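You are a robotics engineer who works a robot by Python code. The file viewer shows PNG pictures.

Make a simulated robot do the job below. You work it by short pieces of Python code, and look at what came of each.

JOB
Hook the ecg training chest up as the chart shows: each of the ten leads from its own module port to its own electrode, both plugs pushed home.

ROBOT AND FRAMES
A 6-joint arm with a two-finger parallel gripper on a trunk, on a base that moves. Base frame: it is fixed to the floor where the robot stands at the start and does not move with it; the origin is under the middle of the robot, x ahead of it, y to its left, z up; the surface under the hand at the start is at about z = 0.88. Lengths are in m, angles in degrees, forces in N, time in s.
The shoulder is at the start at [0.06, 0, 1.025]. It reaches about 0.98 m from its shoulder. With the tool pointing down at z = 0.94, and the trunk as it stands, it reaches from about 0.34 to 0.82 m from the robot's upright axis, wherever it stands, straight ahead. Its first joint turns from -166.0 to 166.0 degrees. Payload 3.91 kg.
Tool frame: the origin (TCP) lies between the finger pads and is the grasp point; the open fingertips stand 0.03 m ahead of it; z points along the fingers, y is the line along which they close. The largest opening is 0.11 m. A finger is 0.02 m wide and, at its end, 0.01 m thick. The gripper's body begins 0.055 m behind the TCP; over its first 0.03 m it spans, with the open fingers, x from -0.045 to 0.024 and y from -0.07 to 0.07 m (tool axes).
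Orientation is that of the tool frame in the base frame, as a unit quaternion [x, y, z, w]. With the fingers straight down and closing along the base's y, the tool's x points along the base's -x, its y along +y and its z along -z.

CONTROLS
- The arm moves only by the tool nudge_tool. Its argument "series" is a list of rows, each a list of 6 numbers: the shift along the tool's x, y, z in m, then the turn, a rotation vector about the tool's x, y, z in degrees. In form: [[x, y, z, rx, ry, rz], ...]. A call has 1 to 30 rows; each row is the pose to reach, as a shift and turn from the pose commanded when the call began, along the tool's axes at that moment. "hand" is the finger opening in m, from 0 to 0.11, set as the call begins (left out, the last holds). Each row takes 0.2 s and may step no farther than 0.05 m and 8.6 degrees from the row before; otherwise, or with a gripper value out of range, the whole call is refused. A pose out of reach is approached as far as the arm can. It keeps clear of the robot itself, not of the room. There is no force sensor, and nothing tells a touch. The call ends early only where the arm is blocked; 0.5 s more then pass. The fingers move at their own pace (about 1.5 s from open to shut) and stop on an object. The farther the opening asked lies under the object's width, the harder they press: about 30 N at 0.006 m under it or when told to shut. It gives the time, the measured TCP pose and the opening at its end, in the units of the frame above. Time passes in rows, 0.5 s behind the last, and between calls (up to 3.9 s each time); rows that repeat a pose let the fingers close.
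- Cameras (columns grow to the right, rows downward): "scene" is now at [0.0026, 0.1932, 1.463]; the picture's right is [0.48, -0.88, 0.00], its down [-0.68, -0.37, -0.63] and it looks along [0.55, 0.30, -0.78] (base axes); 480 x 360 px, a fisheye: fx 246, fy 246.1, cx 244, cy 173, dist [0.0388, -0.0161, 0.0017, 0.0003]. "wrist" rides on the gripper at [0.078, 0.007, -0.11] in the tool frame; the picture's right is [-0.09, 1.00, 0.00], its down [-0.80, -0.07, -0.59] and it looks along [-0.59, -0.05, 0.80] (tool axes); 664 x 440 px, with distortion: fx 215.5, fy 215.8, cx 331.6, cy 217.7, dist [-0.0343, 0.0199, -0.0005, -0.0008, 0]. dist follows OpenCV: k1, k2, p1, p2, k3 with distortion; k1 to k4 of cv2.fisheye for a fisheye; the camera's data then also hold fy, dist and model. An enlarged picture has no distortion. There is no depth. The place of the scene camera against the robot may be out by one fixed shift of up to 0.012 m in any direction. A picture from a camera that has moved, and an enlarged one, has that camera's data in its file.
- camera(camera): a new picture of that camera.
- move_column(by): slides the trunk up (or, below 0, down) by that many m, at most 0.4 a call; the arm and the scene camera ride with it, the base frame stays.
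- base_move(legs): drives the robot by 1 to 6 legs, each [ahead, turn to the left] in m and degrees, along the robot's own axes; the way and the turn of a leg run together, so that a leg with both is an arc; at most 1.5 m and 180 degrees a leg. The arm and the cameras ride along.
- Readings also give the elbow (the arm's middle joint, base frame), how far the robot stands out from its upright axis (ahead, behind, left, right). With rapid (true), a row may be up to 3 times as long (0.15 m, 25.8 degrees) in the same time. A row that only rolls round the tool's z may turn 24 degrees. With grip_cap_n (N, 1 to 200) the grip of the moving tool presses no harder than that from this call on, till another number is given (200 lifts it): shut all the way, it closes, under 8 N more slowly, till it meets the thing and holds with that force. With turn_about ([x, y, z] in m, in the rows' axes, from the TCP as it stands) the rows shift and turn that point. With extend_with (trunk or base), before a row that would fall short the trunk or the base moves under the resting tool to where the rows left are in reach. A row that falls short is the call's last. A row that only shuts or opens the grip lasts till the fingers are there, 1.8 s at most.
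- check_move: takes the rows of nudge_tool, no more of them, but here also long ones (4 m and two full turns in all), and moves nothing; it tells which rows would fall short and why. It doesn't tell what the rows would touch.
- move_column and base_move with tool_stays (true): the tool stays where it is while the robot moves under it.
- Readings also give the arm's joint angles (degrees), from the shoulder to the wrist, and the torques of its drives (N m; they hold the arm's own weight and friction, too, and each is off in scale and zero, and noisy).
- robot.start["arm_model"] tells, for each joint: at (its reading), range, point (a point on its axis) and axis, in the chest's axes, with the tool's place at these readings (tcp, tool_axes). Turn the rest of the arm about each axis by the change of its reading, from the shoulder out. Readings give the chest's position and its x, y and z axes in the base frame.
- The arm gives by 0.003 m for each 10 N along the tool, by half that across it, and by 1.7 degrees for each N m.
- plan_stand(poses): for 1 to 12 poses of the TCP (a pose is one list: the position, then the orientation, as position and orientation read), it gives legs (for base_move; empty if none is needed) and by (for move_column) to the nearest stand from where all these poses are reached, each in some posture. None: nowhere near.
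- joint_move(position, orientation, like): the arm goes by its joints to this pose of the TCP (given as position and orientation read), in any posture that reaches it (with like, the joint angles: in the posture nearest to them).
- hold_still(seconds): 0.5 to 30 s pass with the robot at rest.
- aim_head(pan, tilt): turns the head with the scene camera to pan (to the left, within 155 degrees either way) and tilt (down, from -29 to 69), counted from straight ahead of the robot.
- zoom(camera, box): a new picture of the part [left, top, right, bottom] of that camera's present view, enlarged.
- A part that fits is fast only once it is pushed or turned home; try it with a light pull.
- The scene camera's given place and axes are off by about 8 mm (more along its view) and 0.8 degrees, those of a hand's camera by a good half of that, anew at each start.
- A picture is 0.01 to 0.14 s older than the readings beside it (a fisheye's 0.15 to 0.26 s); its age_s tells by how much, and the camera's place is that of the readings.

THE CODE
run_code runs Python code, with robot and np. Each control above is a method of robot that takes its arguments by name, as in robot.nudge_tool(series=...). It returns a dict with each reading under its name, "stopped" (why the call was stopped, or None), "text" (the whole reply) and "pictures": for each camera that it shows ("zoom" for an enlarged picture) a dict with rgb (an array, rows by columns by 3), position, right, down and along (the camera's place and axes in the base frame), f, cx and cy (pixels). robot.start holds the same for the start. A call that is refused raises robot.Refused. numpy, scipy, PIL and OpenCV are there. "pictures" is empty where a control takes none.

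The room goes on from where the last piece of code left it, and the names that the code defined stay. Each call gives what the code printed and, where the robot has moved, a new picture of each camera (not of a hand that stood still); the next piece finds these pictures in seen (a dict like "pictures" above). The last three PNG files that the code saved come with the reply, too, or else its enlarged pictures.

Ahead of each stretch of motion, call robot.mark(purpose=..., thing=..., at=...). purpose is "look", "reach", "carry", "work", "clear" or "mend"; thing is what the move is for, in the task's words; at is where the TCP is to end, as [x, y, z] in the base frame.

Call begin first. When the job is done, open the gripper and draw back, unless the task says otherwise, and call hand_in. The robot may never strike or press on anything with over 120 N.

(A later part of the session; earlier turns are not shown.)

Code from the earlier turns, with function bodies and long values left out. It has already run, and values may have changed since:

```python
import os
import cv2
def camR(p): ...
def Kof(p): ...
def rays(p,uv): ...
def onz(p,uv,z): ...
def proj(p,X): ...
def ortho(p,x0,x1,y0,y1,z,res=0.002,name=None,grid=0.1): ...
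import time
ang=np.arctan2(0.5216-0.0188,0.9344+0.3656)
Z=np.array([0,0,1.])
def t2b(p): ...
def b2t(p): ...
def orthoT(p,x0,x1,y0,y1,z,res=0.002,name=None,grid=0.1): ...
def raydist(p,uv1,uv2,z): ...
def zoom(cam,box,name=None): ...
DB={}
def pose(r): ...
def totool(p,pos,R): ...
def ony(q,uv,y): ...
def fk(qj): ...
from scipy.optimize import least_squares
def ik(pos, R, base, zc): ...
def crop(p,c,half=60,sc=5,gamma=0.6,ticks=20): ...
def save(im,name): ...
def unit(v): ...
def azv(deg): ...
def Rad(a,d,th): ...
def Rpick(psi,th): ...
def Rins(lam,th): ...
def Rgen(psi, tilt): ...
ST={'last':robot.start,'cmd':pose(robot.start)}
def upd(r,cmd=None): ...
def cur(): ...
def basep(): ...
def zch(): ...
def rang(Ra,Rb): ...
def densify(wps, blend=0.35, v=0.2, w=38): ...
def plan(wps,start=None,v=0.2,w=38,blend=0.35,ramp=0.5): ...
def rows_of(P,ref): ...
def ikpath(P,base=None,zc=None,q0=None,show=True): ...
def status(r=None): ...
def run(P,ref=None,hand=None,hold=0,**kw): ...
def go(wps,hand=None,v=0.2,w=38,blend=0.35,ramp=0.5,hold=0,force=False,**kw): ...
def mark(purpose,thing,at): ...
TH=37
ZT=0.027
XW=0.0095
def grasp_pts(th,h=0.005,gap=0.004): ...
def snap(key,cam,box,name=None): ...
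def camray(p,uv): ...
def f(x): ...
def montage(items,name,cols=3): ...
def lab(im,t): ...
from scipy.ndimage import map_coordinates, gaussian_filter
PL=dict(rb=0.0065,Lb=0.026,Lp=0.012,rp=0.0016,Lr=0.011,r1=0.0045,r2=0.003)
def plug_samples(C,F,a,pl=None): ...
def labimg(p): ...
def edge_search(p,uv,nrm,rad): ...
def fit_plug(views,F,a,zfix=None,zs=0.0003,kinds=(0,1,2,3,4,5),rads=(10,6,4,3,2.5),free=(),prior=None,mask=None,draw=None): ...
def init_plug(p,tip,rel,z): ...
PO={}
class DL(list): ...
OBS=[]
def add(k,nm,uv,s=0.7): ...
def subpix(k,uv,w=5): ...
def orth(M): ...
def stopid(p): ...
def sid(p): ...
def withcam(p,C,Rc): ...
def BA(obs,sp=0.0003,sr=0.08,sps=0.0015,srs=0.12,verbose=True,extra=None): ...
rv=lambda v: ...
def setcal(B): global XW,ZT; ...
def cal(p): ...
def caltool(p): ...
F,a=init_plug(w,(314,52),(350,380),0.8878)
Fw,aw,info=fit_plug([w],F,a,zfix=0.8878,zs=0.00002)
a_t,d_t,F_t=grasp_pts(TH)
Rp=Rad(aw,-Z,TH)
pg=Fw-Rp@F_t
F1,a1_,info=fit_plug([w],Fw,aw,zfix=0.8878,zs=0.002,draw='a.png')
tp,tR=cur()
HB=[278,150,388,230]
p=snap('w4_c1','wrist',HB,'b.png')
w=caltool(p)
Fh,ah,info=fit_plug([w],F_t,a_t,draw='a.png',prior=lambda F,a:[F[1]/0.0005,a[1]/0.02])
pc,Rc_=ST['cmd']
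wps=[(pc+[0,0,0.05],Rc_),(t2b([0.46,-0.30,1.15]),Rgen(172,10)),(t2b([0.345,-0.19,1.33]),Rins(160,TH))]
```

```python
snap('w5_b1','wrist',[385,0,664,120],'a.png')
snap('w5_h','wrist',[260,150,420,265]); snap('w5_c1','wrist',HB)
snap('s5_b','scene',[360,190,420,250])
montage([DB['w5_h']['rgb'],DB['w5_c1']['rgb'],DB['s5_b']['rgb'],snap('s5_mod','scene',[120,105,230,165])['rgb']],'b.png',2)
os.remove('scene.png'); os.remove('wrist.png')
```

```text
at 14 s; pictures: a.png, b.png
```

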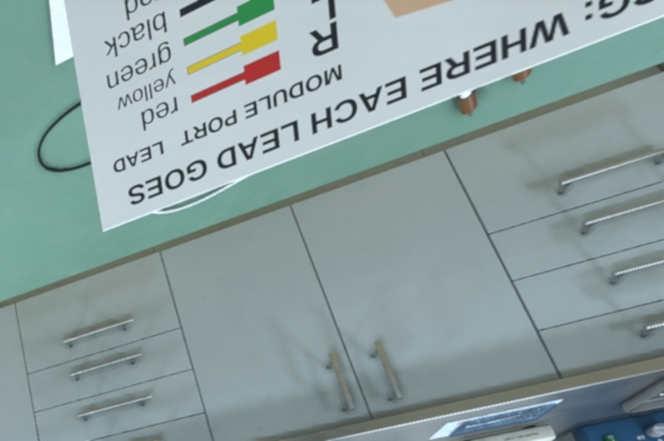

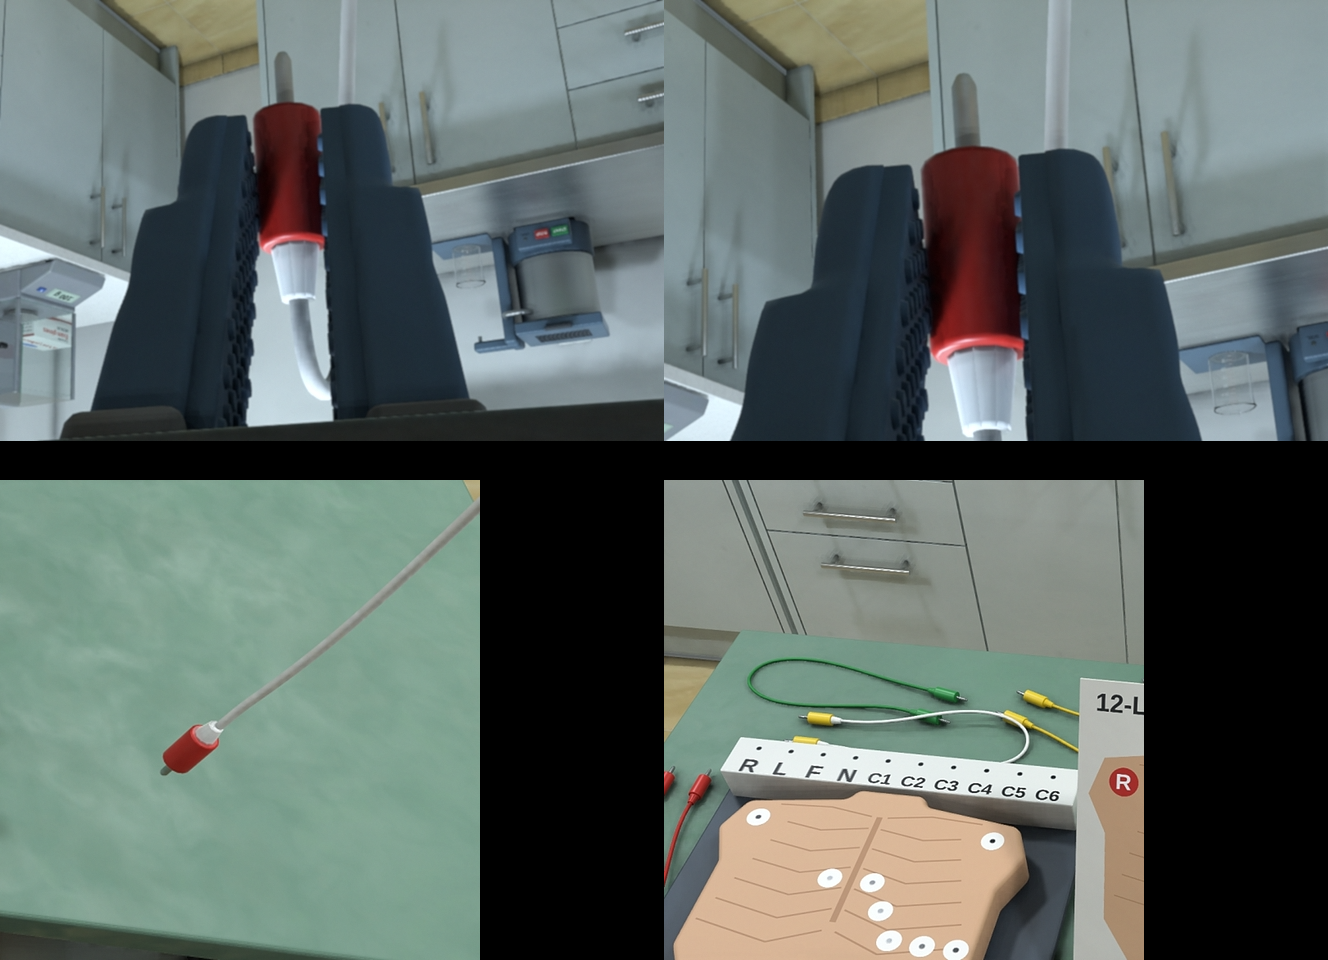

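```python
s=cal(DB['s5_b']); d=rays(s,[(192,270)])[0]
for t in [0.65,0.7,0.75,0.8]:
    c=s['position']+d*t
    F1,a1_,info=fit_plug([s],c-Z*0.013,-Z,draw='a.png'); print(t,b2t(c),b2t(F1),b2t(a1_),info)
tp,tR=cur(); print('A front',b2t(tp+tR@F_t))
w=cal(DB['w5_h']); print(b2t(w['position']),b2t(rays(w,[(349,10),(345,100)])))
snap('s5_ch1','scene',[140,150,205,215]); snap('s5_ch2','scene',[110,165,175,230]); snap('s5_m1','scene',[125,120,185,180]); snap('s5_m2','scene',[160,120,220,180])
W5=cal(DB['w5_b1']); print('brown',b2t(onz(W5,[(469,108),(520,78)],0.888)),'black apex',b2t(onz(W5,[(40,152)],0.883)),'white',b2t(onz(W5,[(165,212)],0.883)),'plate',b2t(onz(W5,[(57,65)],0.885)))
```

```text
0.65 [ 0.3536 -0.14    1.1112] [ 0.3915 -0.1834  1.0291] [-0.074   0.0496 -0.996 ] {'med': 0.05, 'inl': 56, 'n': 57}
0.7 [ 0.3745 -0.1645  1.073 ] [ 0.3918 -0.1838  1.0285] [-0.0726  0.0491 -0.9962] {'med': 0.03, 'inl': 56, 'n': 57}
0.75 [ 0.3955 -0.1891  1.0348] [ 0.3916 -0.1835  1.0289] [-0.0713  0.0483 -0.9963] {'med': 0.02, 'inl': 56, 'n': 57}
0.8 [ 0.4165 -0.2136  0.9967] [ 0.3915 -0.1833  1.0292] [-0.0691  0.0462 -0.9965] {'med': 0.07, 'inl': 56, 'n': 56}
A front [ 0.3646 -0.1954  1.4461]
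[ 0.2348 -0.1404  1.5173] [[ 0.7965 -0.25   -0.5506]
 [ 0.8413 -0.2797 -0.4626]]
brown [[0.9269 0.354  0.888 ]
 [0.911  0.3889 0.888 ]] black apex [[ 0.7582 -0.1022  0.883 ]] white [[0.9189 0.0432 0.883 ]] plate [[ 0.6727 -0.0759  0.885 ]]
at 14 s; pictures: a.png
```

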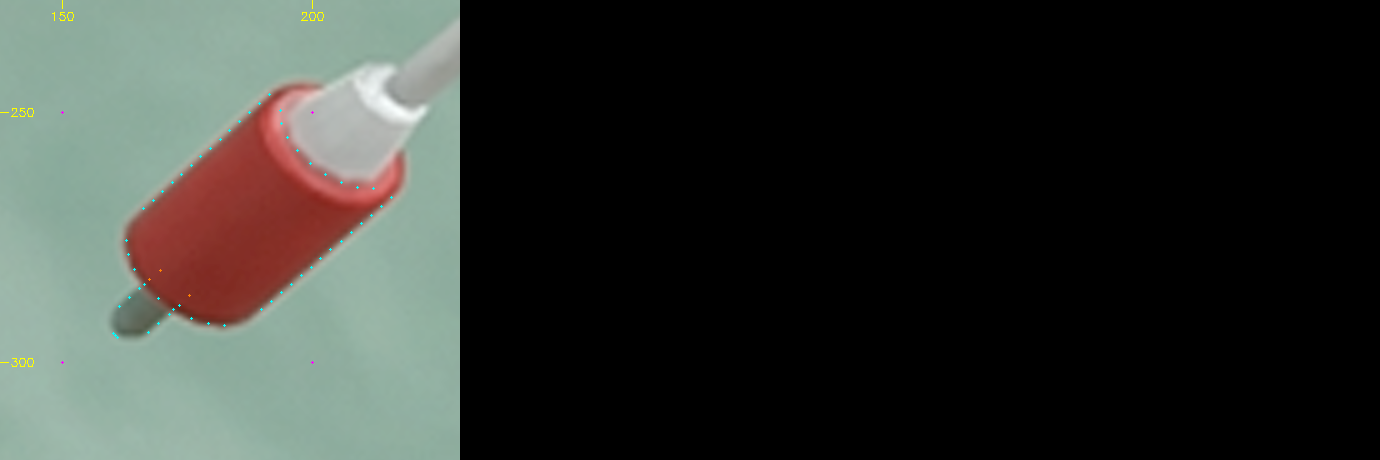

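```python
def baseT():
    b=basep(); p=b2t([b[0],b[1],0]); return np.array([p[0],p[1],(b[2]-np.degrees(ang)+180)%360-180])
print(baseT())
mark('carry','C1 lead',t2b([0.44,0.41,1.48]))
r=upd(robot.base_move(legs=[[0,111.2],[0.45,0],[0,-90]])); status(); print(baseT(), r['stands out'])
r=upd(robot.aim_head(pan=-12,tilt=52)); status()
```

```text
[ -0.0011   0.0013 -21.2449]
t 34.1 stop None tcpT [0.3809 0.4076 1.4795] err(mm,T) [0. 0. 0.] rot err [0. 0. 0.] open 0.0113 zc 1.1745 q [14.5, -26.6, 0.0, 107.7, 10.3, 63.3, -17.2] tau [0.38, -1.04, -0.09, -8.75, 0.19, -0.67, 0.01]
[-0.0142  0.4415  1.9551] [0.417, 0.26, 0.276, 0.263]
t 35.7 stop None tcpT [0.3805 0.4073 1.4796] err(mm,T) [0. 0. 0.] rot err [0. 0. 0.] open 0.0113 zc 1.1745 q [14.5, -26.6, 0.0, 107.7, 10.3, 63.3, -17.1] tau [0.44, -1.39, -0.07, -8.64, 0.29, -0.71, -0.07]
at 36 s; pictures: scene, wrist
```

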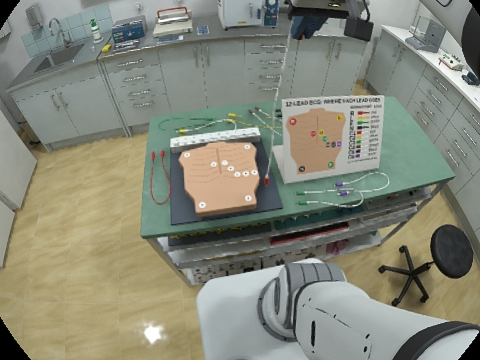

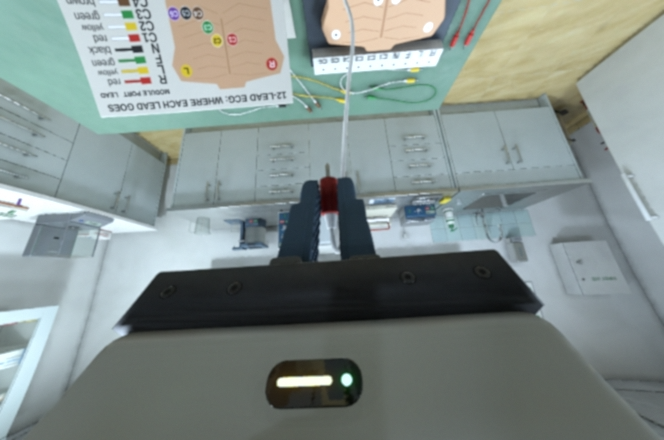

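```python
snap('s6_grip','scene',[275,0,380,70],'c.png'); snap('w6_m','wrist',[290,20,460,125]); snap('w6_c1','wrist',HB)
mark('carry','C1 lead',t2b([0.46,0.41,1.48]))
r=upd(robot.base_move(legs=[[0.082,-2.0]])); status(); print(baseT(), r['stands out'])
snap('s7_all','scene',[140,95,300,235],'a.png')
snap('w7_m','wrist',[280,30,460,150],'b.png')
```

```text
t 40.2 stop None tcpT [0.4596 0.3971 1.4809] err(mm,T) [0. 0. 0.] rot err [0. 0. 0.] open 0.0113 zc 1.1747 q [14.5, -26.6, 0.0, 107.7, 10.3, 63.3, -17.1] tau [0.73, -1.19, 0.03, -8.55, 0.28, -0.71, -0.05]
[0.069  0.451  0.0551] [0.417, 0.26, 0.263, 0.263]
at 41 s; pictures: scene, wrist, c.png, a.png, b.png
```

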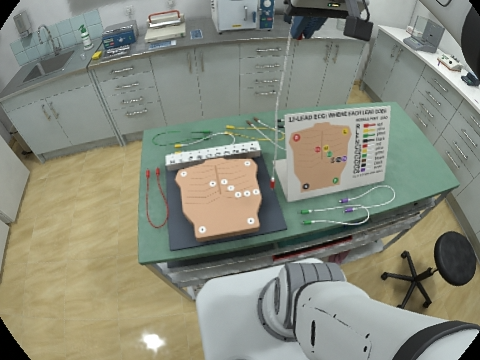

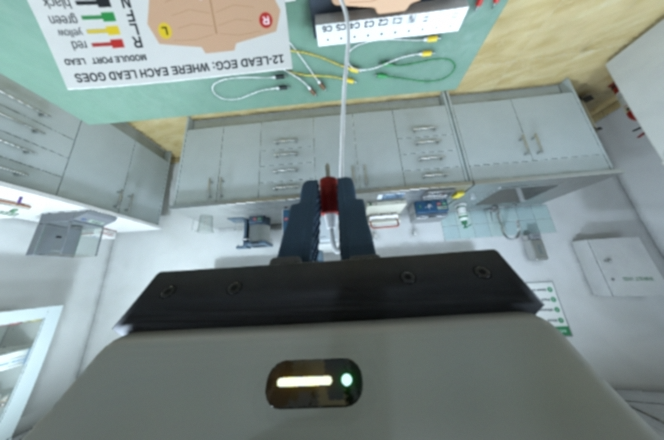

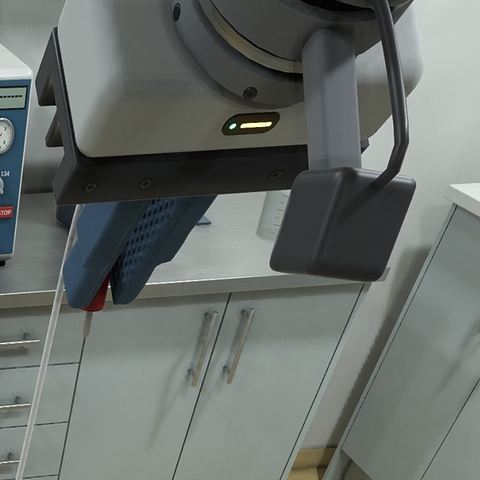

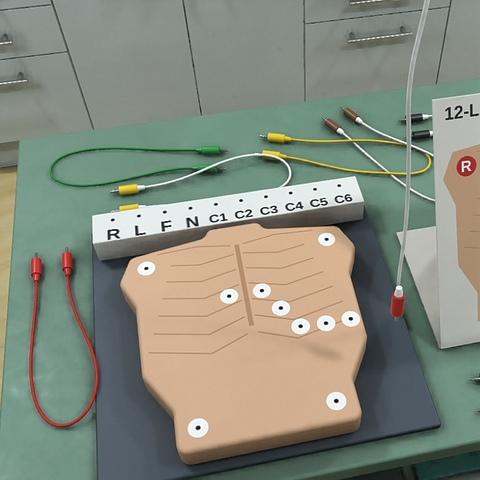

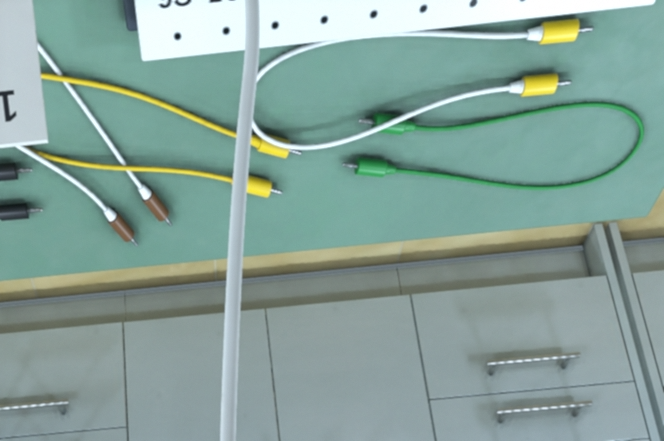

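```python
snap('s7_m1','scene',[160,125,220,185]); snap('s7_m2','scene',[205,120,265,180]); snap('s7_ch1','scene',[200,150,265,215]); snap('s7_ch2','scene',[195,185,260,250]); snap('s7_ch3','scene',[170,150,230,210])
snap('w7_m1','wrist',[305,0,415,73]); snap('w7_m2','wrist',[375,0,485,73])
montage([DB[k]['rgb'] for k in ['s7_m1','s7_m2','s7_ch1','s7_ch2','s7_ch3']],'a.png',3)
montage([DB[k]['rgb'] for k in ['w7_m1','w7_m2','w6_m']],'b.png',2)
```

```text
at 44 s; pictures: a.png, b.png
```

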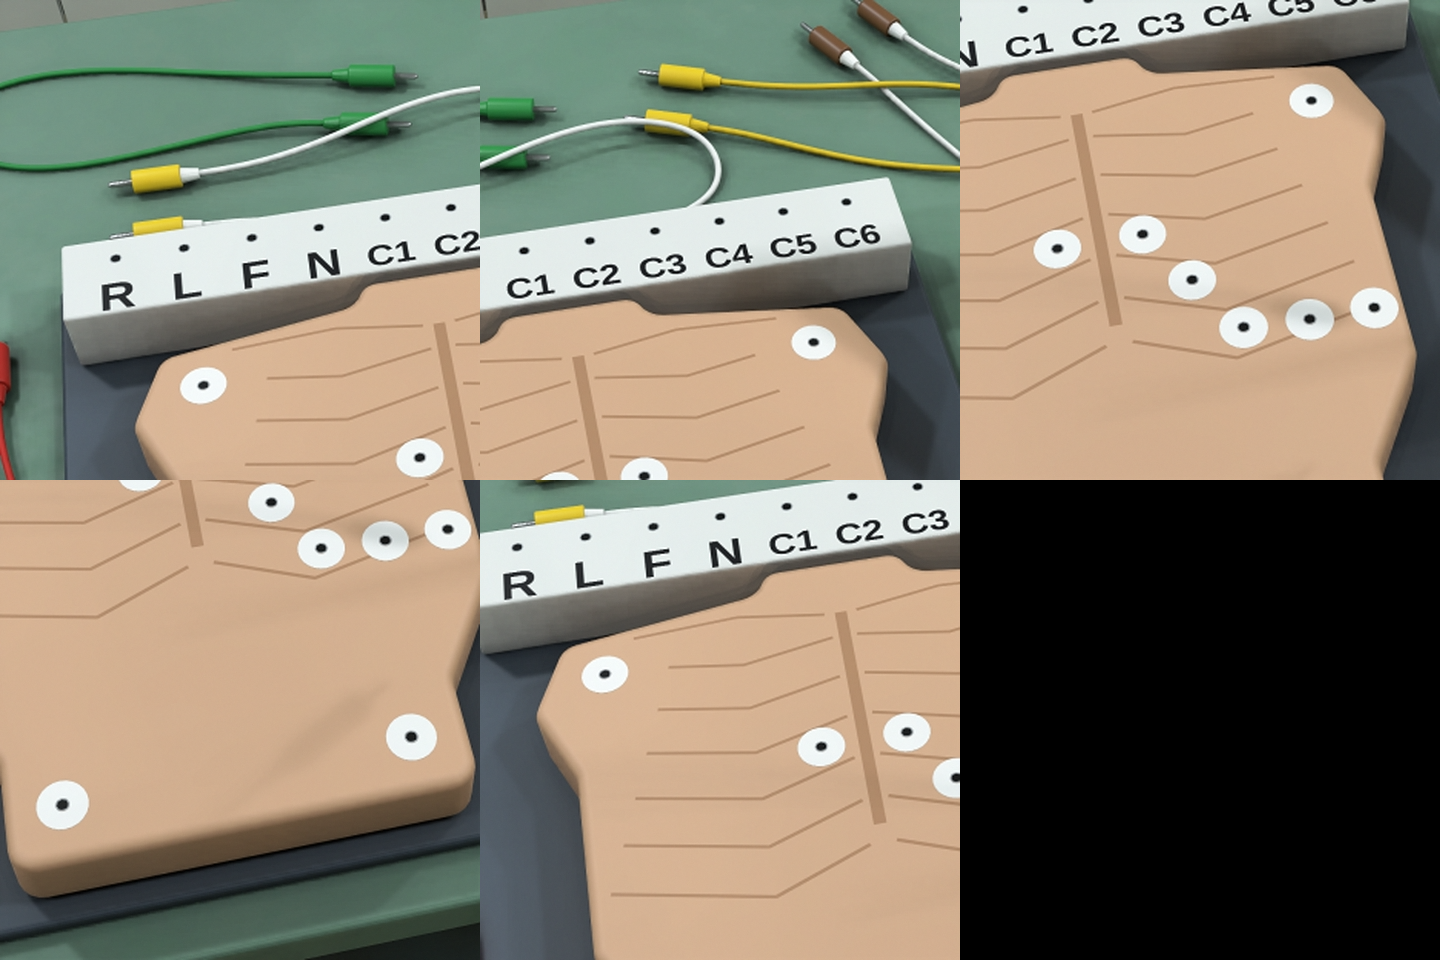

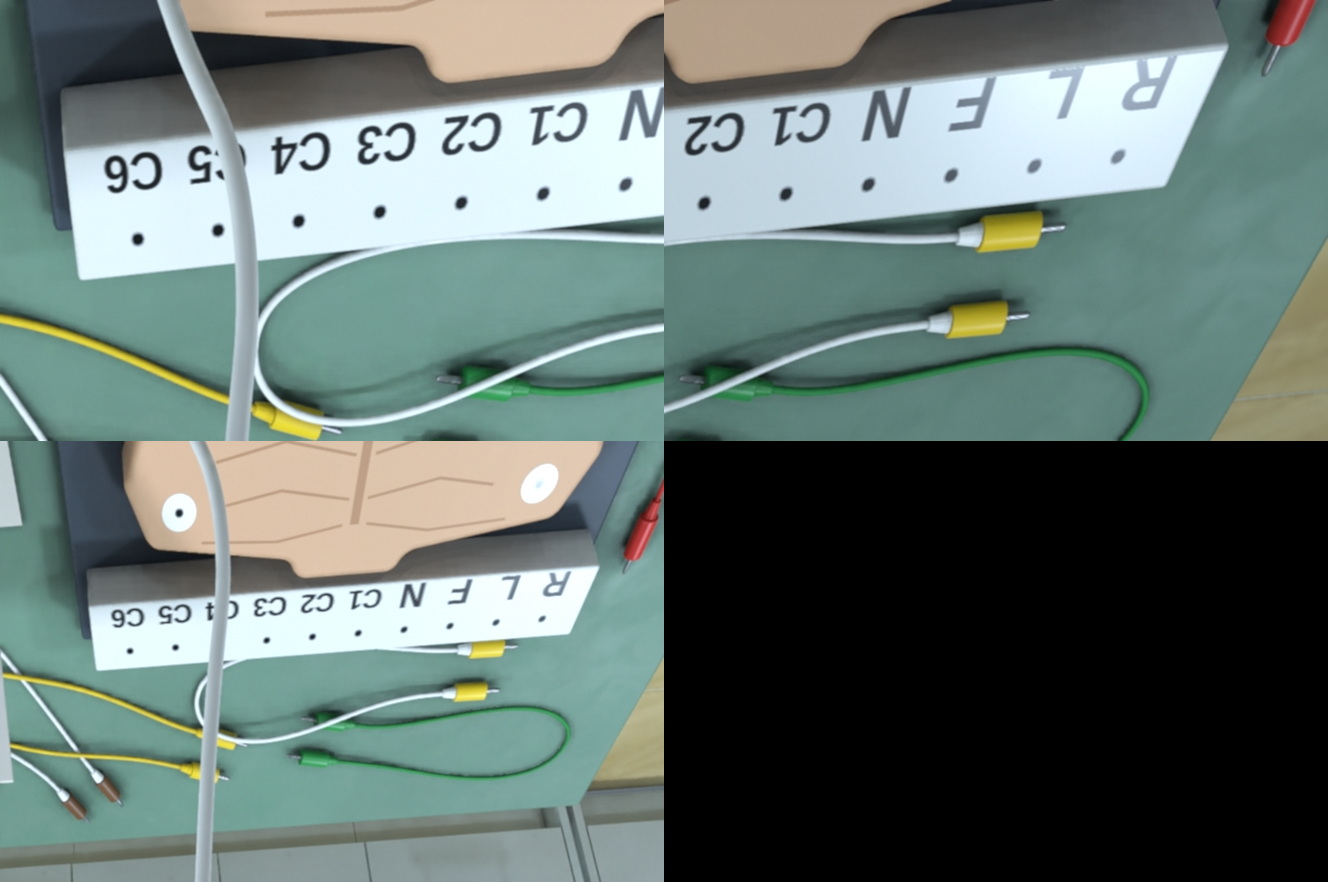

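```python
def circ_pts(c,r,n=40):
    t=np.linspace(0,2*np.pi,n,endpoint=False); return c+r*np.c_[np.cos(t),np.sin(t),0*t]
def radial_edges(p,c,r,dr,sign,n=48,chan=None):
    # edge along radial lines on the horizontal plane; sign=+1: brighter outside
    g=chan; t=np.linspace(0,2*np.pi,n,endpoint=False); rs=np.linspace(r-dr,r+dr,41)
    X=c+np.stack([np.outer(np.cos(t),rs),np.outer(np.sin(t),rs),np.zeros((n,41))],-1)
    uv=proj(p,X.reshape(-1,3)).reshape(n,41,2); v=map_coordinates(g,[uv[...,1],uv[...,0]],order=1,mode='nearest')
    d=sign*(v[:,4:]-v[:,:-4]); j=np.clip(np.argmax(d,1),1,35); ii=np.arange(n); y0,y1,y2=d[ii,j-1],d[ii,j],d[ii,j+1]
    off=np.clip(0.5*(y0-y2)/np.where(np.abs(y0-2*y1+y2)>1e-9,y0-2*y1+y2,-1e-9),-1,1); rr=rs[2+j]+off*(rs[1]-rs[0])
    H,W=g.shape; ins=(uv[:,20,0]>2)&(uv[:,20,0]<W-3)&(uv[:,20,1]>2)&(uv[:,20,1]<H-3)
    return c[:2]+np.c_[np.cos(t),np.sin(t)]*rr[:,None], y1*ins
def find_socket(p,X,kind,search=0.008,rfix=None):
    # returns centre on plane z=X[2], radius, quality
    X=np.array(X,float); rgb=p['rgb'].astype(float)
    g=gaussian_filter(rgb[...,2] if kind=='e' else rgb.mean(-1),0.7); r=(RE if kind=='e' else RH); sign=-1 if kind=='e' else 1
    H,W=g.shape; uv=proj(p,X)[0]
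    if not(4<uv[0]<W-5 and 4<uv[1]<H-5): return None
    res=0.0003; m=int((search+r*1.7)/res); gx=np.arange(-m,m+1)*res
    G=X+np.stack(np.meshgrid(gx,gx,indexing='ij')+(np.zeros((2*m+1,2*m+1)),),-1) if False else X+np.stack([*np.meshgrid(gx,gx,indexing='ij'),np.zeros((2*m+1,2*m+1))],-1)
    u=proj(p,G.reshape(-1,3)); im=map_coordinates(g,[u[:,1],u[:,0]],order=1,mode='nearest').reshape(2*m+1,2*m+1).astype(np.float32)
    k=int(r*(1.25 if kind=='e' else 1.65)/res); kx=np.arange(-k,k+1)*res; rr=np.hypot(*np.meshgrid(kx,kx)); T=((rr<r)*(-sign*1.0)).astype(np.float32)
    if kind=='e': T[rr<RH]=0.5
    cc=cv2.matchTemplate(im,T,cv2.TM_CCOEFF_NORMED); mm=cc.shape[0]//2; ax=(np.arange(cc.shape[0])-mm)*res; cc[np.hypot(*np.meshgrid(ax,ax))>search]=-1
    i,j=np.unravel_index(np.argmax(cc),cc.shape); c=X+[ax[i],ax[j],0]; q=cc[i,j]
    for dr in (0.0015,0.001):
        E,w=radial_edges(p,c,r,dr*(1.3 if kind=='e' else 0.9),sign,chan=g); w=np.clip(w/max(np.percentile(w,70),1e-6),0,1)**2
        s=least_squares(lambda x:np.r_[(np.hypot(*(E*1000-x[:2]).T)-x[2])*w,(x[2]-(rfix or r)*1000)*(5 if rfix else 0.05)],np.r_[c[:2],r]*1000,loss='cauchy',f_scale=0.08); c=np.r_[s.x[:2]/1000,X[2]]; r=s.x[2]/1000
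    inl=((np.abs(s.fun[:-1])<0.15)&(w>0.3)).mean()
    return c,r,float(q),float(inl)
RE=0.0115; RH=0.0025
NAMES=['R','L','F','N','C1','C2','C3','C4','C5','C6']
# seeds from the front view
seed={}
for nm,uv in zip(NAMES[:6],[(116,258),(184,248),(252,238),(319,228),(385,217),(451,207)]): seed['p'+nm]=('s7_m1',uv)
for nm,uv in zip(NAMES[6:],[(175,231),(239,221),(303,211),(366,202)]): seed['p'+nm]=('s7_m2',uv)
for nm,uv in dict(L=(351,100),C1=(97,248),C2=(182,234),C3=(232,280),C4=(283,327),C5=(349,319),C6=(414,307)).items(): seed['e'+nm]=('s7_ch1',uv)
seed['eR']=('s7_m1',(203,385)); seed['eN']=('s7_ch2',(62,324)); seed['eF']=('s7_ch2',(411,256))
SK={nm:onz(cal(DB[k]),[uv],0.93)[0] for nm,(k,uv) in seed.items()}
def add_sockets(keys,search=0.012,names=None,verbose=True,minq=0.55,mininl=0.6):
    for k in keys:
        p=cal(DB[k]); out=[]
        for nm in (names or SK):
            if any(o[0]==k and o[1]==nm for o in OBS): continue
            r=find_socket(p,SK[nm],nm[0],search)
            if r and r[2]>minq and r[3]>mininl:
                add(k,nm,proj(p,r[0])[0],0.4); out.append('%s %s r%.2f'%(nm,(b2t(r[0]-SK[nm])[:2]*1000).round(1),r[1]*1000))
        if verbose: print(k,'; '.join(out))
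add_sockets(['s7_m1','s7_m2','s7_ch1','s7_ch2','s0_mod1','s0_mod2','s0_ch1','s0_ch2','s5_ch1','s5_ch2','s5_m1','s5_m2','w7_m1','w7_m2','w6_m'])
```

```text
s7_m1 pR [0.1 0.4] r2.31; pF [0.6 0.4] r2.29; pN [0.7 0.4] r2.27; pC1 [-0.   0.1] r2.29; pC2 [-0.1  0.3] r2.40; eC1 [-0.4 -0.1] r10.92; eR [0.1 0. ] r10.89
s7_m2 pC1 [-0.2  0.1] r2.32; pC2 [0.  0.4] r2.32; pC4 [0.1 0. ] r2.36; pC5 [-0.   0.1] r2.31; pC6 [ 0.3 -0.1] r2.30; eL [-0.2 -0.2] r10.90
s7_ch1 pC1 [-0.1  0.2] r2.38; eL [-0.1  0. ] r10.91; eC1 [-0.2  0. ] r10.87; eC2 [ 0.1 -0.1] r10.92; eC3 [0.3 0. ] r10.87; eC4 [ 0.1 -0.1] r10.90; eC5 [ 0.1 -0.2] r10.91; eC6 [-0.1  0.1] r10.90
s7_ch2 eC3 [0.1 0. ] r10.88; eC4 [-0.1 -0.2] r10.89; eC5 [-0.1 -0.2] r10.89; eC6 [-0.3  0. ] r10.90; eN [-0.1  0. ] r10.89; eF [-0.2  0. ] r10.89
s0_mod1 pR [-0.2  2.3] r2.38; pL [0. 2.] r2.34; pF [0.1 2.1] r2.35; pC2 [-0.7  2.1] r2.38; eC1 [-1.   1.2] r10.90; eC2 [-0.9  1. ] r10.87; eC3 [-0.5  1. ] r10.84; eR [-0.4  1.5] r10.90
s0_mod2 pC1 [-0.5  2. ] r2.31; pC2 [-0.5  1.9] r2.32; pC3 [-0.1  1.9] r2.34; pC4 [-0.5  1.7] r2.38; pC5 [-0.8  1.9] r2.35; pC6 [-0.4  1.7] r2.38; eL [-0.9  1.1] r10.93
s0_ch1 eL [-1.1  1.1] r10.88; eC1 [-1.2  1.1] r10.85; eC2 [-1.   0.9] r10.89; eC3 [-0.8  0.9] r10.86; eC4 [-1.   0.6] r10.89; eC5 [-1.1  0.6] r10.90; eC6 [-1.4  0.7] r10.89; eF [-1.3  0.5] r10.89
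s0_ch2 eC1 [-1.1  1.3] r10.92; eC2 [-0.9  1.1] r10.87; eC3 [-0.7  1.1] r10.86; eC4 [-0.9  0.9] r10.85; eN [-0.9  0.7] r10.89; eF [-1.1  0.7] r10.87
s5_ch1 eL [-0.5  1.2] r10.92; eC1 [-0.5  1.2] r10.90; eC2 [-0.3  1. ] r10.88; eC3 [-0.  1.] r10.88; eC4 [-0.3  0.8] r10.88; eC5 [-0.4  0.7] r10.87; eC6 [-0.6  0.9] r10.90; eF [-0.5  0.8] r10.85
s5_ch2 eC1 [-0.5  1.5] r10.87; eC2 [-0.2  1.4] r10.89; eC3 [0.  1.4] r10.84; eC4 [-0.2  1.1] r10.86; eN [-0.2  1.1] r10.87; eF [-0.4  1.1] r10.90
s5_m1 pR [0.2 2.1] r2.36; pL [0.2 1.8] r2.35; pN [0.5 1.9] r2.40; pC1 [-0.3  1.5] r2.26; pC2 [-0.3  1.8] r2.41; pC3 [0.1 1.6] r2.32; eC1 [-0.6  1.1] r10.90; eC2 [-0.5  0.9] r10.92; eC3 [-0.3  0.9] r10.91; eR [-0.   1.4] r10.89
s5_m2 pC1 [-0.   1.8] r2.34; pC2 [-0.2  2. ] r2.37; pC3 [0.2 1.8] r2.37; pC4 [-0.1  1.6] r2.30; pC5 [-0.3  1.9] r2.30; pC6 [-0.1  1.6] r2.36; eL [-0.5  1.1] r10.90; eC2 [-0.2  1. ] r10.90
w7_m1 pN [-2.7  2.8] r2.30; pC1 [-3.4  2.7] r2.25; pC2 [-3.3  2.8] r2.23; pC3 [-2.8  2.8] r2.13; pC4 [-2.9  2.6] r2.16; pC5 [-3.1  2.7] r2.17; pC6 [-2.7  2.6] r2.14
w7_m2 pR [-3.5  3.2] r2.46; pL [-3.2  2.9] r2.44; pF [-2.9  2.9] r2.38; pN [-2.8  2.9] r2.28; pC1 [-3.4  2.7] r2.27; pC2 [-3.3  2.9] r2.22
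w6_m pC2 [-0.8  3.1] r1.72; eL [-0.7  2.6] r11.07; eR [-0.1  2.6] r11.09
at 44 s; pictures: none, as the robot has not moved
```

```python
t0=time.time()
B=BA(OBS,sps=0.002); print(time.time()-t0)
for nm in SK: print(nm,b2t(B['L'][nm]),B['Lsd'][nm].round(2))
print([ (nm,B['L'][nm][2].round(4)) for nm in ['purAF','redAF','cc']])
```

```text
wrist [-3.51  1.42  6.68 -0.4  -0.08  0.28] [0.4  0.25 0.96 0.08 0.16 0.06]
scene [ 2.15 -4.18  8.41 -0.28  0.04 -0.56] [1.55 2.05 1.37 0.19 0.1  0.09]
finger [ 9.53 28.73  0.56] [0.06 1.07 0.08]
stops [[-0.11 -0.11  0.05 -0.08  0.04  0.05]
 [ 0.11  0.08 -0.07  0.03 -0.06 -0.08]
 [ 0.06  0.14  0.06  0.08 -0.02 -0.04]
 [ 0.04 -0.26 -0.01 -0.07 -0.01  0.04]
 [-0.12  0.13 -0.02  0.01  0.01  0.03]]
sst [[-0.73  0.16 -0.41 -0.    0.01 -0.02]
 [ 0.37 -0.09 -0.51 -0.01  0.01  0.04]
 [ 0.48  0.41  0.06 -0.03  0.01  0.03]
 [-0.33  0.11  0.15  0.05  0.   -0.04]
 [ 0.55 -0.26  0.57 -0.01 -0.03  0.01]]
rms 0.4417123171664697
  big w0_f2 bkBR [-0.6  2.7]
87.11067819595337
pR [0.7244 0.7142 0.9321] [1.82 2.37 2.29]
pL [0.725  0.6806 0.9318] [1.87 2.33 2.36]
pF [0.7253 0.6465 0.9319] [1.85 2.14 2.22]
pN [0.7258 0.6127 0.9317] [1.88 2.03 2.19]
pC1 [0.726  0.5787 0.9319] [1.88 1.91 2.13]
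pC2 [0.7264 0.5448 0.9318] [1.9  1.81 2.11]
pC3 [0.7268 0.5109 0.9318] [1.94 1.73 2.1 ]
pC4 [0.7271 0.477  0.9317] [1.96 1.62 2.07]
pC5 [0.7273 0.4431 0.9319] [1.98 1.53 2.06]
pC6 [0.7277 0.4092 0.9318] [2.01 1.45 2.04]
eL [0.638  0.4463 0.931 ] [1.73 1.42 2.  ]
eC1 [0.5735 0.5801 0.9313] [1.48 1.72 2.1 ]
eC2 [0.5741 0.5403 0.9311] [1.51 1.62 2.07]
eC3 [0.5444 0.5221 0.931 ] [1.44 1.53 2.05]
eC4 [0.5147 0.5039 0.9309] [1.38 1.45 2.05]
eC5 [0.5131 0.4739 0.9306] [1.4  1.37 2.03]
eC6 [0.5135 0.444  0.9304] [1.42 1.29 2.01]
eR [0.6353 0.6754 0.9316] [1.6  2.1  2.23]
eN [0.4115 0.6334 0.9309] [1.13 1.74 2.32]
eF [0.4132 0.4838 0.9305] [1.17 1.32 2.12]
[('purAF', np.float64(0.8872)), ('redAF', np.float64(0.8873)), ('cc', np.float64(0.8857))]
at 44 s; pictures: none, as the robot has not moved
```

```python
setcal(B)
for nm in SK: SK[nm]=B['L'][nm].copy(); SK[nm][2]=0.9313
RE=0.011; RH=0.0024
def plug_samples(C,F,a,pl=None):
    pl=pl or PL; w=C-F; ax=w@a; w=w-a*ax; rho=np.linalg.norm(w); e1=w/rho; e2=np.cross(a,e1); S=[];T=[];K=[]
    def side(r0,r1,s0,s1,n,kind):
        for sg in(1,-1):
            pts=[]
            for r,s in((r0,s0),(r1,s1)):
                al=np.arccos(r/rho); pts.append(F+a*s+r*(np.cos(al)*e1+sg*np.sin(al)*e2))
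            t_=unit(pts[1]-pts[0])
            for t in np.linspace(0,1,n): S.append(pts[0]+(pts[1]-pts[0])*t); T.append(t_); K.append(kind)
    def arc(s,r,angs,sg,kind):
        for an in np.radians(angs):
            dr=sg*np.cos(an)*e1+np.sin(an)*e2; S.append(F+a*s+r*dr); T.append(-sg*np.sin(an)*e1+np.cos(an)*e2); K.append(kind)
    Lb=pl['Lb']; fil=0.0008
    side(pl['rb'],pl['rb'],-0.002,-Lb+0.002,12,0)
    v=unit(C-F); ca=v@a; sa=np.sqrt(1-ca*ca)
    s0=min(max(0.002,-ca/sa*pl['rb']+0.0015),pl['Lp']-0.0045)
    side(pl['rp'],pl['rp'],s0,pl['Lp']-0.003,6,1)
    if ca>0: arc(-fil*(1-sa),pl['rb']-fil*(1-ca),[-65,-55,-45,-35,35,45,55,65],-1,2)
    else: arc(-fil*(1-sa),pl['rb']-fil*(1+ca),np.linspace(-60,60,8),1,2)
    v2=unit(C-(F-a*Lb)); c2=v2@a; s2=np.sqrt(1-c2*c2)
    if c2>0.12: arc(-Lb+fil*(1-s2),pl['rb']-fil*(1-c2),np.linspace(-50,50,8),1,3)
    else: arc(-Lb,pl['r1'],np.linspace(-55,55,8),1,5)
    n_=unit(a-v*ca)
    for k in range(3): S.append(F+a*(pl['Lp']-0.0008)+n_*0.0008+e2*(k-1)*0.0002); T.append(e2); K.append(4)
    rr=lambda t:pl['r1']+(pl['r2']-pl['r1'])*t
    side(rr(0.4),rr(0.9),-Lb-0.4*pl['Lr'],-Lb-0.9*pl['Lr'],5,6)
    return np.array(S),np.array(T),np.array(K)
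ALLK=(0,1,2,3,4,5,6)
ims=DL(); vs=[cal(DB['w2_c1b'])]
for k in ['w2_c1b','w3_c1']:
    F1,a1_,info=fit_plug([cal(DB[k])],Fw,aw,zfix=0.8875,zs=0.00003,kinds=ALLK,free=('rb','Lb','Lp','rp','r1','r2'),draw=ims); print(k,b2t(F1),b2t(a1_),info)
tp,tR=DB['w3_c1']['tool']; print((F1-tp)@tR,a1_@tR)
F1,a1_,info=fit_plug([cal(DB['w0_c6'])],*PO['purA','w0_c6'][:2],zfix=0.8875,zs=0.00003,kinds=ALLK,rads=(25,15,10,6,4,3),free=('rb','Lb','Lp','rp','r1','r2'),draw=ims); print(b2t(F1),info)
montage(ims,'a.png',3)
```

```text
w2_c1b [ 0.4883 -0.3016  0.8875] [-0.9999 -0.0104  0.    ] {'med': 0.23, 'inl': 65, 'n': 65, 'rb': np.float64(0.00634), 'Lb': np.float64(0.02602), 'Lp': np.float64(0.01363), 'rp': np.float64(0.00047), 'r1': np.float64(0.00442), 'r2': np.float64(0.00279)}
w3_c1 [ 0.4886 -0.3022  0.8875] [-0.9999 -0.012  -0.    ] {'med': 0.19, 'inl': 62, 'n': 63, 'rb': np.float64(0.00641), 'Lb': np.float64(0.02628), 'Lp': np.float64(-0.02431), 'rp': np.float64(0.00133), 'r1': np.float64(0.00444), 'r2': np.float64(0.00286)}
[ 0.0028 -0.0006  0.039 ] [ 0.6007 -0.0077  0.7995]
[0.3934 0.1443 0.8875] {'med': 0.13, 'inl': 48, 'n': 49, 'rb': np.float64(0.00935), 'Lb': np.float64(0.02488), 'Lp': np.float64(-0.00466), 'rp': np.float64(0.00331), 'r1': np.float64(7e-05), 'r2': np.float64(-2e-05)}
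at 44 s; pictures: a.png
```

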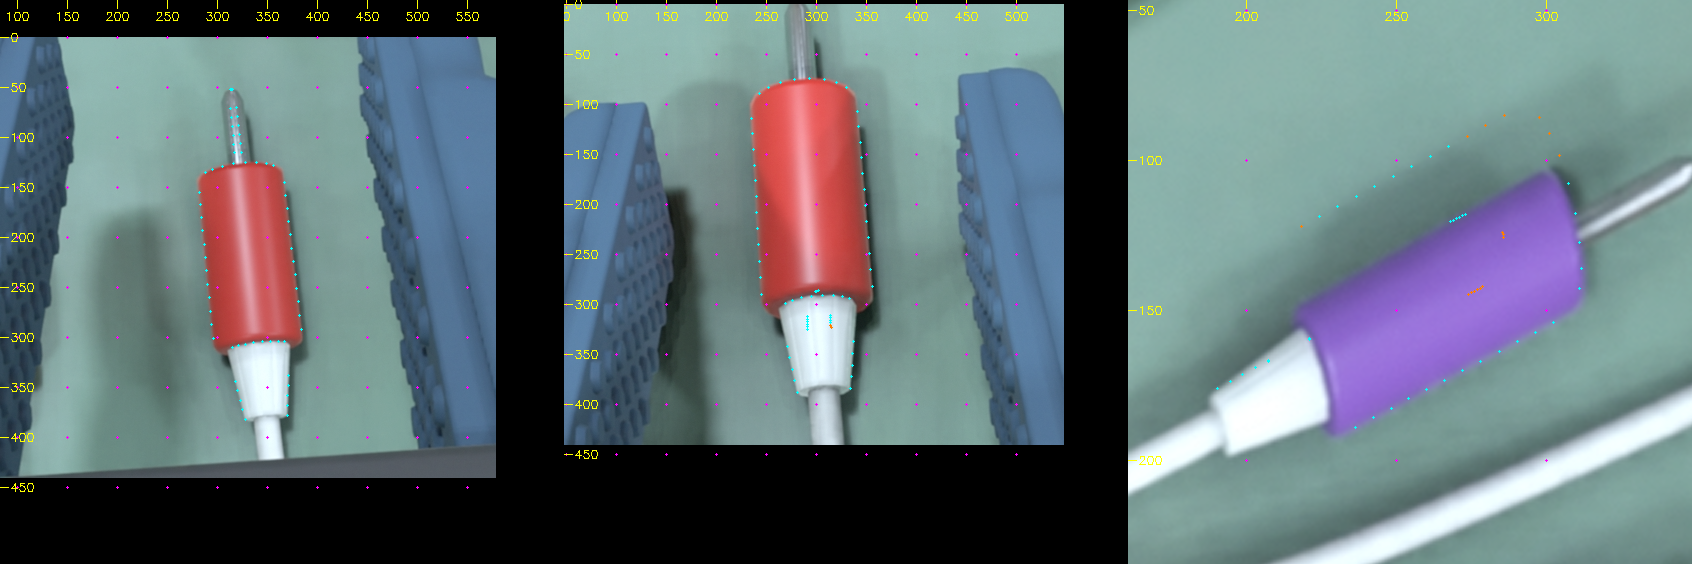

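```python
PL.update(rb=0.0064,Lb=0.0262,Lp=0.0136,rp=0.0017,r1=0.00443,r2=0.0028,Lr=0.011)
def inhand(p,F0,a0,draw='a.png',sd=0.0005,sang=0.012):
    d0=unit([-a0[2],0,a0[0]])
    def mask(p,S,K): return np.where(K==0,0.15,np.where(K==1,0.5,1.0))
    return fit_plug([caltool(p)],F0,a0,kinds=ALLK,draw=draw,mask=mask,prior=lambda F,a:[(F-a*0.018-(F0-a0*0.018))@d0/sd,(a@d0)/sang,(F-a*0.018)[1]/0.001])
ims=DL()
for k in ['w4_c1','w5_c1','w6_c1']:
    Fh,ah,info=inhand(DB[k],np.array([0.0028,0,0.039]),unit([0.6007,0,0.7995]),ims); print(k,Fh,ah,info)
montage(ims,'a.png',3)
HAND={'F':Fh,'a':ah}
def Rhand(lam,tilt=None):
    a=HAND['a']; d=unit(np.cross(a,[0,1,0]))   # 'down at pick' direction in tool
    d=d*np.sign(-d[0]); Tt=np.stack([a,d,np.cross(a,d)],1); aw=-Z; dw=-azv(lam)
    return np.stack([aw,dw,np.cross(aw,dw)],1)@Tt.T
def at_plug(Fw,lam):
    R=Rhand(lam); return (np.array(Fw)-R@HAND['F'],R)
def PT_(u,v,z,lam): return at_plug(t2b([u,v,z]),lam)
hov=at_plug(SK['pC1']+[0,0,0.0136+0.02],-90)
wps=[PT_(0.45,0.56,1.385,-110),PT_(0.47,0.61,1.32,-100),PT_(0.53,0.69,1.22,-90),PT_(0.63,0.69,1.11,-90),PT_(0.71,0.61,1.02,-90),hov]
P=plan(wps,start=ST['cmd'],v=0.13,w=35,blend=0.5,ramp=1.3); ikpath(P); print(b2t(hov[0]))
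```

```text
w4_c1 [ 0.0038 -0.0001  0.0382] [ 0.5981 -0.0033  0.8014] {'med': 0.17, 'inl': 38, 'n': 38}
w5_c1 [ 0.0034 -0.0002  0.0391] [ 0.6185 -0.0009  0.7858] {'med': 0.21, 'inl': 41, 'n': 41}
w6_c1 [ 0.0037 -0.0001  0.0386] [ 0.613  -0.0024  0.7901] {'med': 0.23, 'inl': 41, 'n': 41}
rows 39 ok True Dmax 0.598 end [   2.   48.   90.   49.   55. -126.] min [ -12.  -27.   90.   11.   54. -126.] max [ 15.  48. 118.  49.  77. -19.] step 6.7
[0.7259 0.5579 0.9977]
at 44 s; pictures: a.png
```

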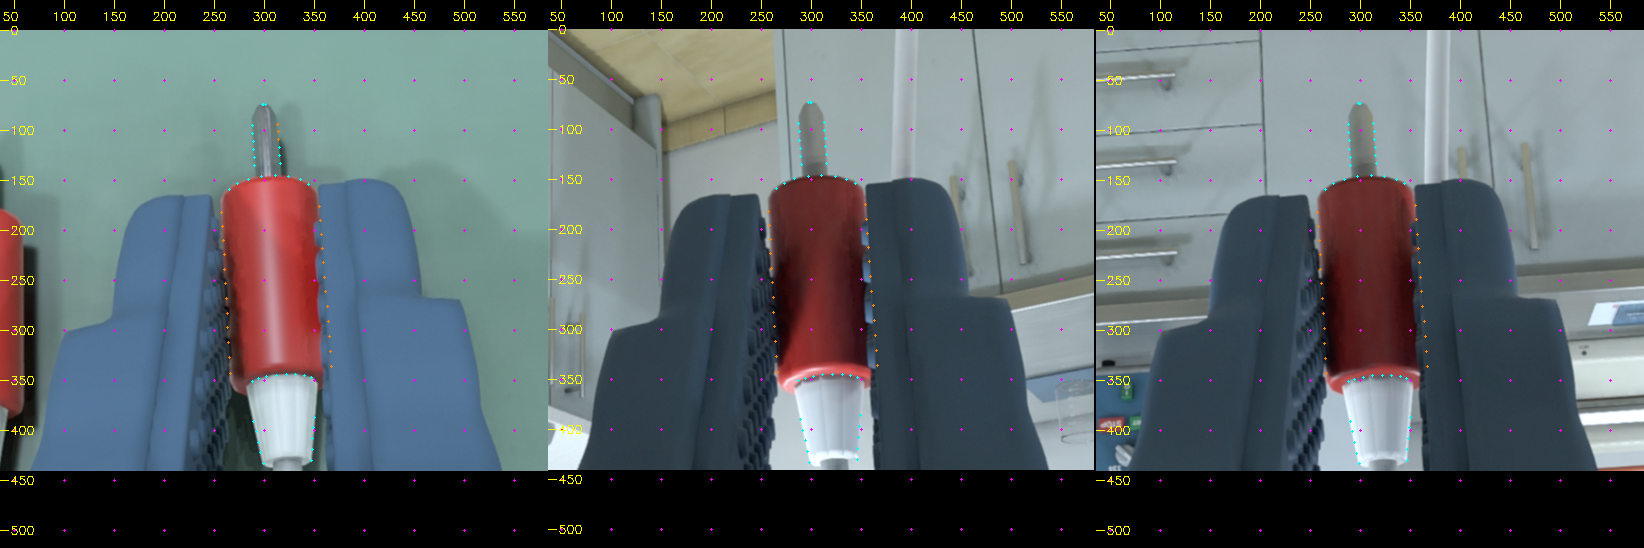

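```python
HAND={'F':np.array([0.0036,-0.0001,0.0386]),'a':unit([0.607,-0.002,0.795])}
hov=at_plug(SK['pC1']+[0,0,0.0136+0.02],-90)
mark('carry','C1 lead to port C1',hov[0])
r=go([PT_(0.45,0.555,1.385,-110)],v=0.13,w=35,ramp=1.3)
snap('s8_b','scene',[170,140,270,240],'a.png')
```

```text
rows 17 ok True Dmax 0.517 end [  7. -20. 113.  37.  79. -81.] min [  7. -27. 108.  11.  64. -81.] max [ 16. -20. 113.  37.  79. -19.] step 6.6
t 46.9 stop None tcpT [0.4456 0.5201 1.4232] err(mm,T) [  2.7 -15.6   5.3] rot err [ 0.04 -0.3  -8.3 ] open 0.0113 zc 1.1747 q [8.5, -21.4, 0.0, 113.2, 35.9, 76.6, -75.2] tau [0.44, -2.85, 0.06, -8.74, 0.8, -0.26, -0.01]
at 47 s; pictures: scene, wrist, a.png
```

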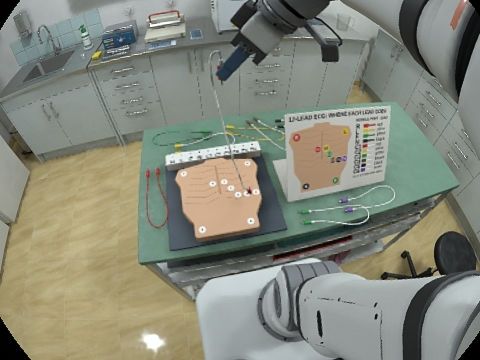

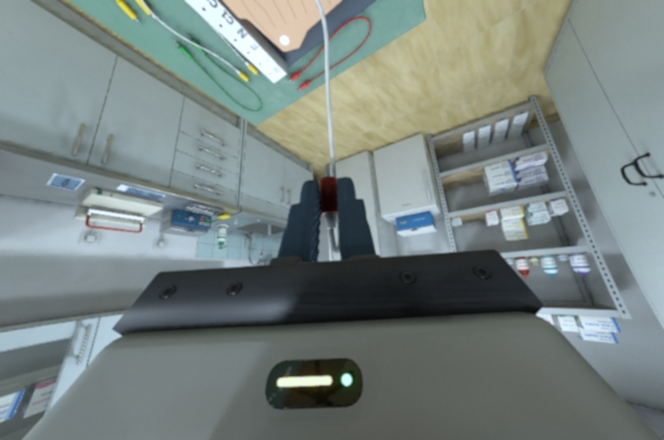

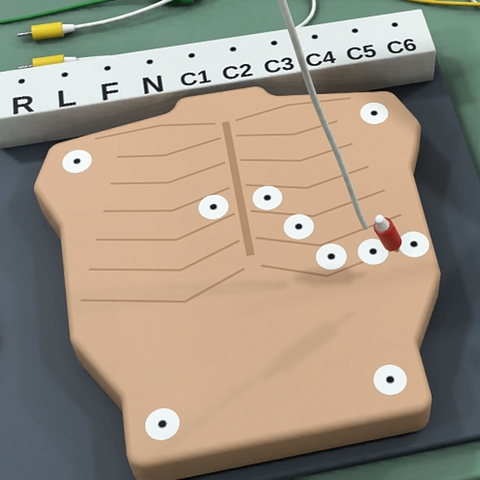

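```python
print(r['text'])
P=plan([hov],start=cur())
print(robot.check_move(series=rows_of([ST['cmd']],cur()))['text'])
p=robot.camera(camera='scene')['pictures']['scene']; print(p['age_s'])
snap('s8_b','scene',[170,140,270,240],'a.png'); snap('s8_g','scene',[195,30,265,100],'b.png')
```

```text
time: 46.9
position: [0.228, 0.6458, 1.4232]
orientation: [-0.627, 0.71, 0.212, 0.242]
opening: 0.0113
joint angles: [8.5, -21.4, 0.0, 113.2, 35.9, 76.6, -75.2]
joint torques: [0.44, -2.85, 0.06, -8.74, 0.8, -0.26, -0.01]
elbow: [-0.1508, 0.4398, 1.5591]
out of reach, approached as far as the arm can: row 14 (row 14: the arm would meet the robot's body; short by 0.008 m and 4.0 degrees)
joints allow a turn about the tool's z of: [240.0, -90.0]
trunk travel left (down, up): [-0.6, 0.01]
robot x, y, heading: [-0.0983, 0.4455, 21.2]
stands out: [0.419, 0.26, 0.263, 0.263]
chest position: [-0.0985, 0.4428, 1.1747]
chest axes: [[0.9325, 0.3611, 0.0001], [-0.3611, 0.9325, 0.0], [-0.0001, 0.0, 1.0]]
head pan, tilt: [-12.1, 51.9]
would fall short: row 1 (row 1: the arm would meet the robot's body; short by 0.016 m and 8.0 degrees; the last pose is in reach with the trunk moved by -0.1 m; with extend_with the robot looks for a place from which the rows are in reach)
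0.233
at 52 s; pictures: scene, wrist, a.png, b.png
```

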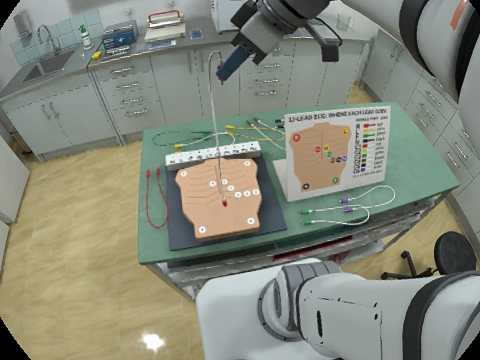

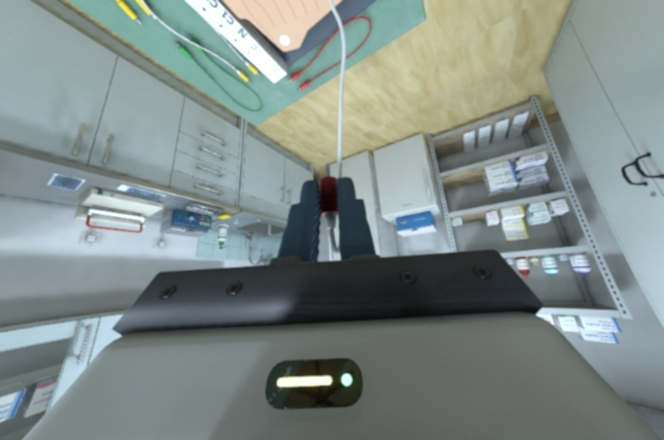

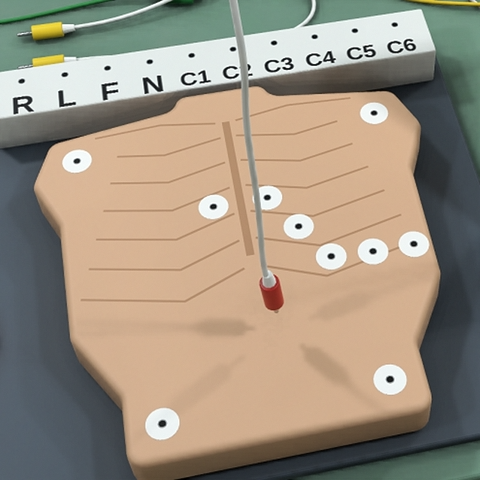

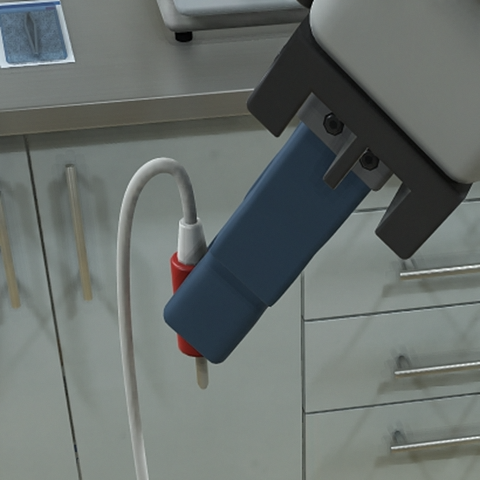

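```python
ST['cmd']=cur()
def checkP(P,ref=None):
    ref=ref or ST['cmd']; idx=np.unique(np.linspace(0,len(P)-1,min(30,len(P))).round().astype(int))
    t=robot.check_move(series=rows_of([P[i] for i in idx],ref))['text']; return ('every row is in reach' in t),t
def run(P,ref=None,hand=None,hold=0,**kw):
    ref=ref or ST['cmd']; P=list(P)+[P[-1]]*hold
    nch=int(np.ceil(len(P)/30)); sz=int(np.ceil(len(P)/nch))
    for i in range(0,len(P),sz):
        ch=P[i:i+sz]; a=dict(series=rows_of(ch,ref),**kw)
        if hand is not None and i==0: a['hand']=float(hand)
        r=robot.nudge_tool(**a); upd(r,ch[-1]); ref=ch[-1]
        if r['stopped'] or 'out of reach' in r['text']:
            status(); print(r['text']); ST['cmd']=cur(); raise Exception('move ended short')
    status(); return r
def go(wps,hand=None,v=0.2,w=38,blend=0.35,ramp=0.5,hold=0,dry=False,**kw):
    P=plan(wps,start=ST['cmd'],v=v,w=w,blend=blend,ramp=ramp)
    ok,Q=ikpath(P); ok2,t=checkP(P)
    if not ok2: print(t)
    if dry: return ok and ok2
    if not ok2: raise Exception('path not ok')
    return run(P,hand=hand,hold=hold,**kw)
wps=[PT_(0.47,0.59,1.335,-110),PT_(0.53,0.68,1.23,-100),PT_(0.63,0.69,1.11,-90),PT_(0.71,0.61,1.02,-90),hov]
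r=go(wps,v=0.13,w=35,blend=0.5,ramp=0.8)
def look_socket(n,nm,extra=True):
    s=cal(snap('s%d_tmp'%n,'scene',[0,0,480,360])) if False else None
    ps=robot.camera(camera='scene')['pictures']['scene']; ps['cam']='scene'; c=proj(cal(ps),SK[nm]+[0,0,0.02])[0]
    snap('s%d_h'%n,'scene',[c[0]-30,c[1]-30,c[0]+30,c[1]+30])
    snap('w%d_h'%n,'wrist',[272,120,392,200]); snap('w%d_p'%n,'wrist',HB)
    return ps
look_socket(9,'pC1')
montage([DB['s9_h']['rgb'],DB['w9_h']['rgb']],'a.png',2); snap('s9_all','scene',[140,120,280,260],'b.png')
```

```text
rows 27 ok True Dmax 0.598 end [   2.   48.   90.   48.   54. -125.] min [ -12.  -21.   90.   36.   52. -125.] max [  9.  48. 120.  49.  76. -76.] step 3.9
would fall short: row 2, 3, 4, 5, 6, 7, 8, 9, 10, 11, 12, 13, 14, 15, 16, 17, 18, 19, 20, 21, 22, 23, 24, 25, 26, 27 (row 2: the arm would meet the robot's body; short by 0.011 m and 1.0 degrees; another posture of the arm reaches the last pose; with extend_with the robot looks for a place from which the rows are in reach)
Traceback (most recent call last):
  File "code35", line 24, in <module>
    r=go(wps,v=0.13,w=35,blend=0.5,ramp=0.8)
  File "code35", line 21, in go
    if not ok2: raise Exception('path not ok')
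                ^^^^^^^^^^^^^^^^^^^^^^^^^^^^^^
Exception: path not ok
at 52 s; pictures: scene, wrist
```

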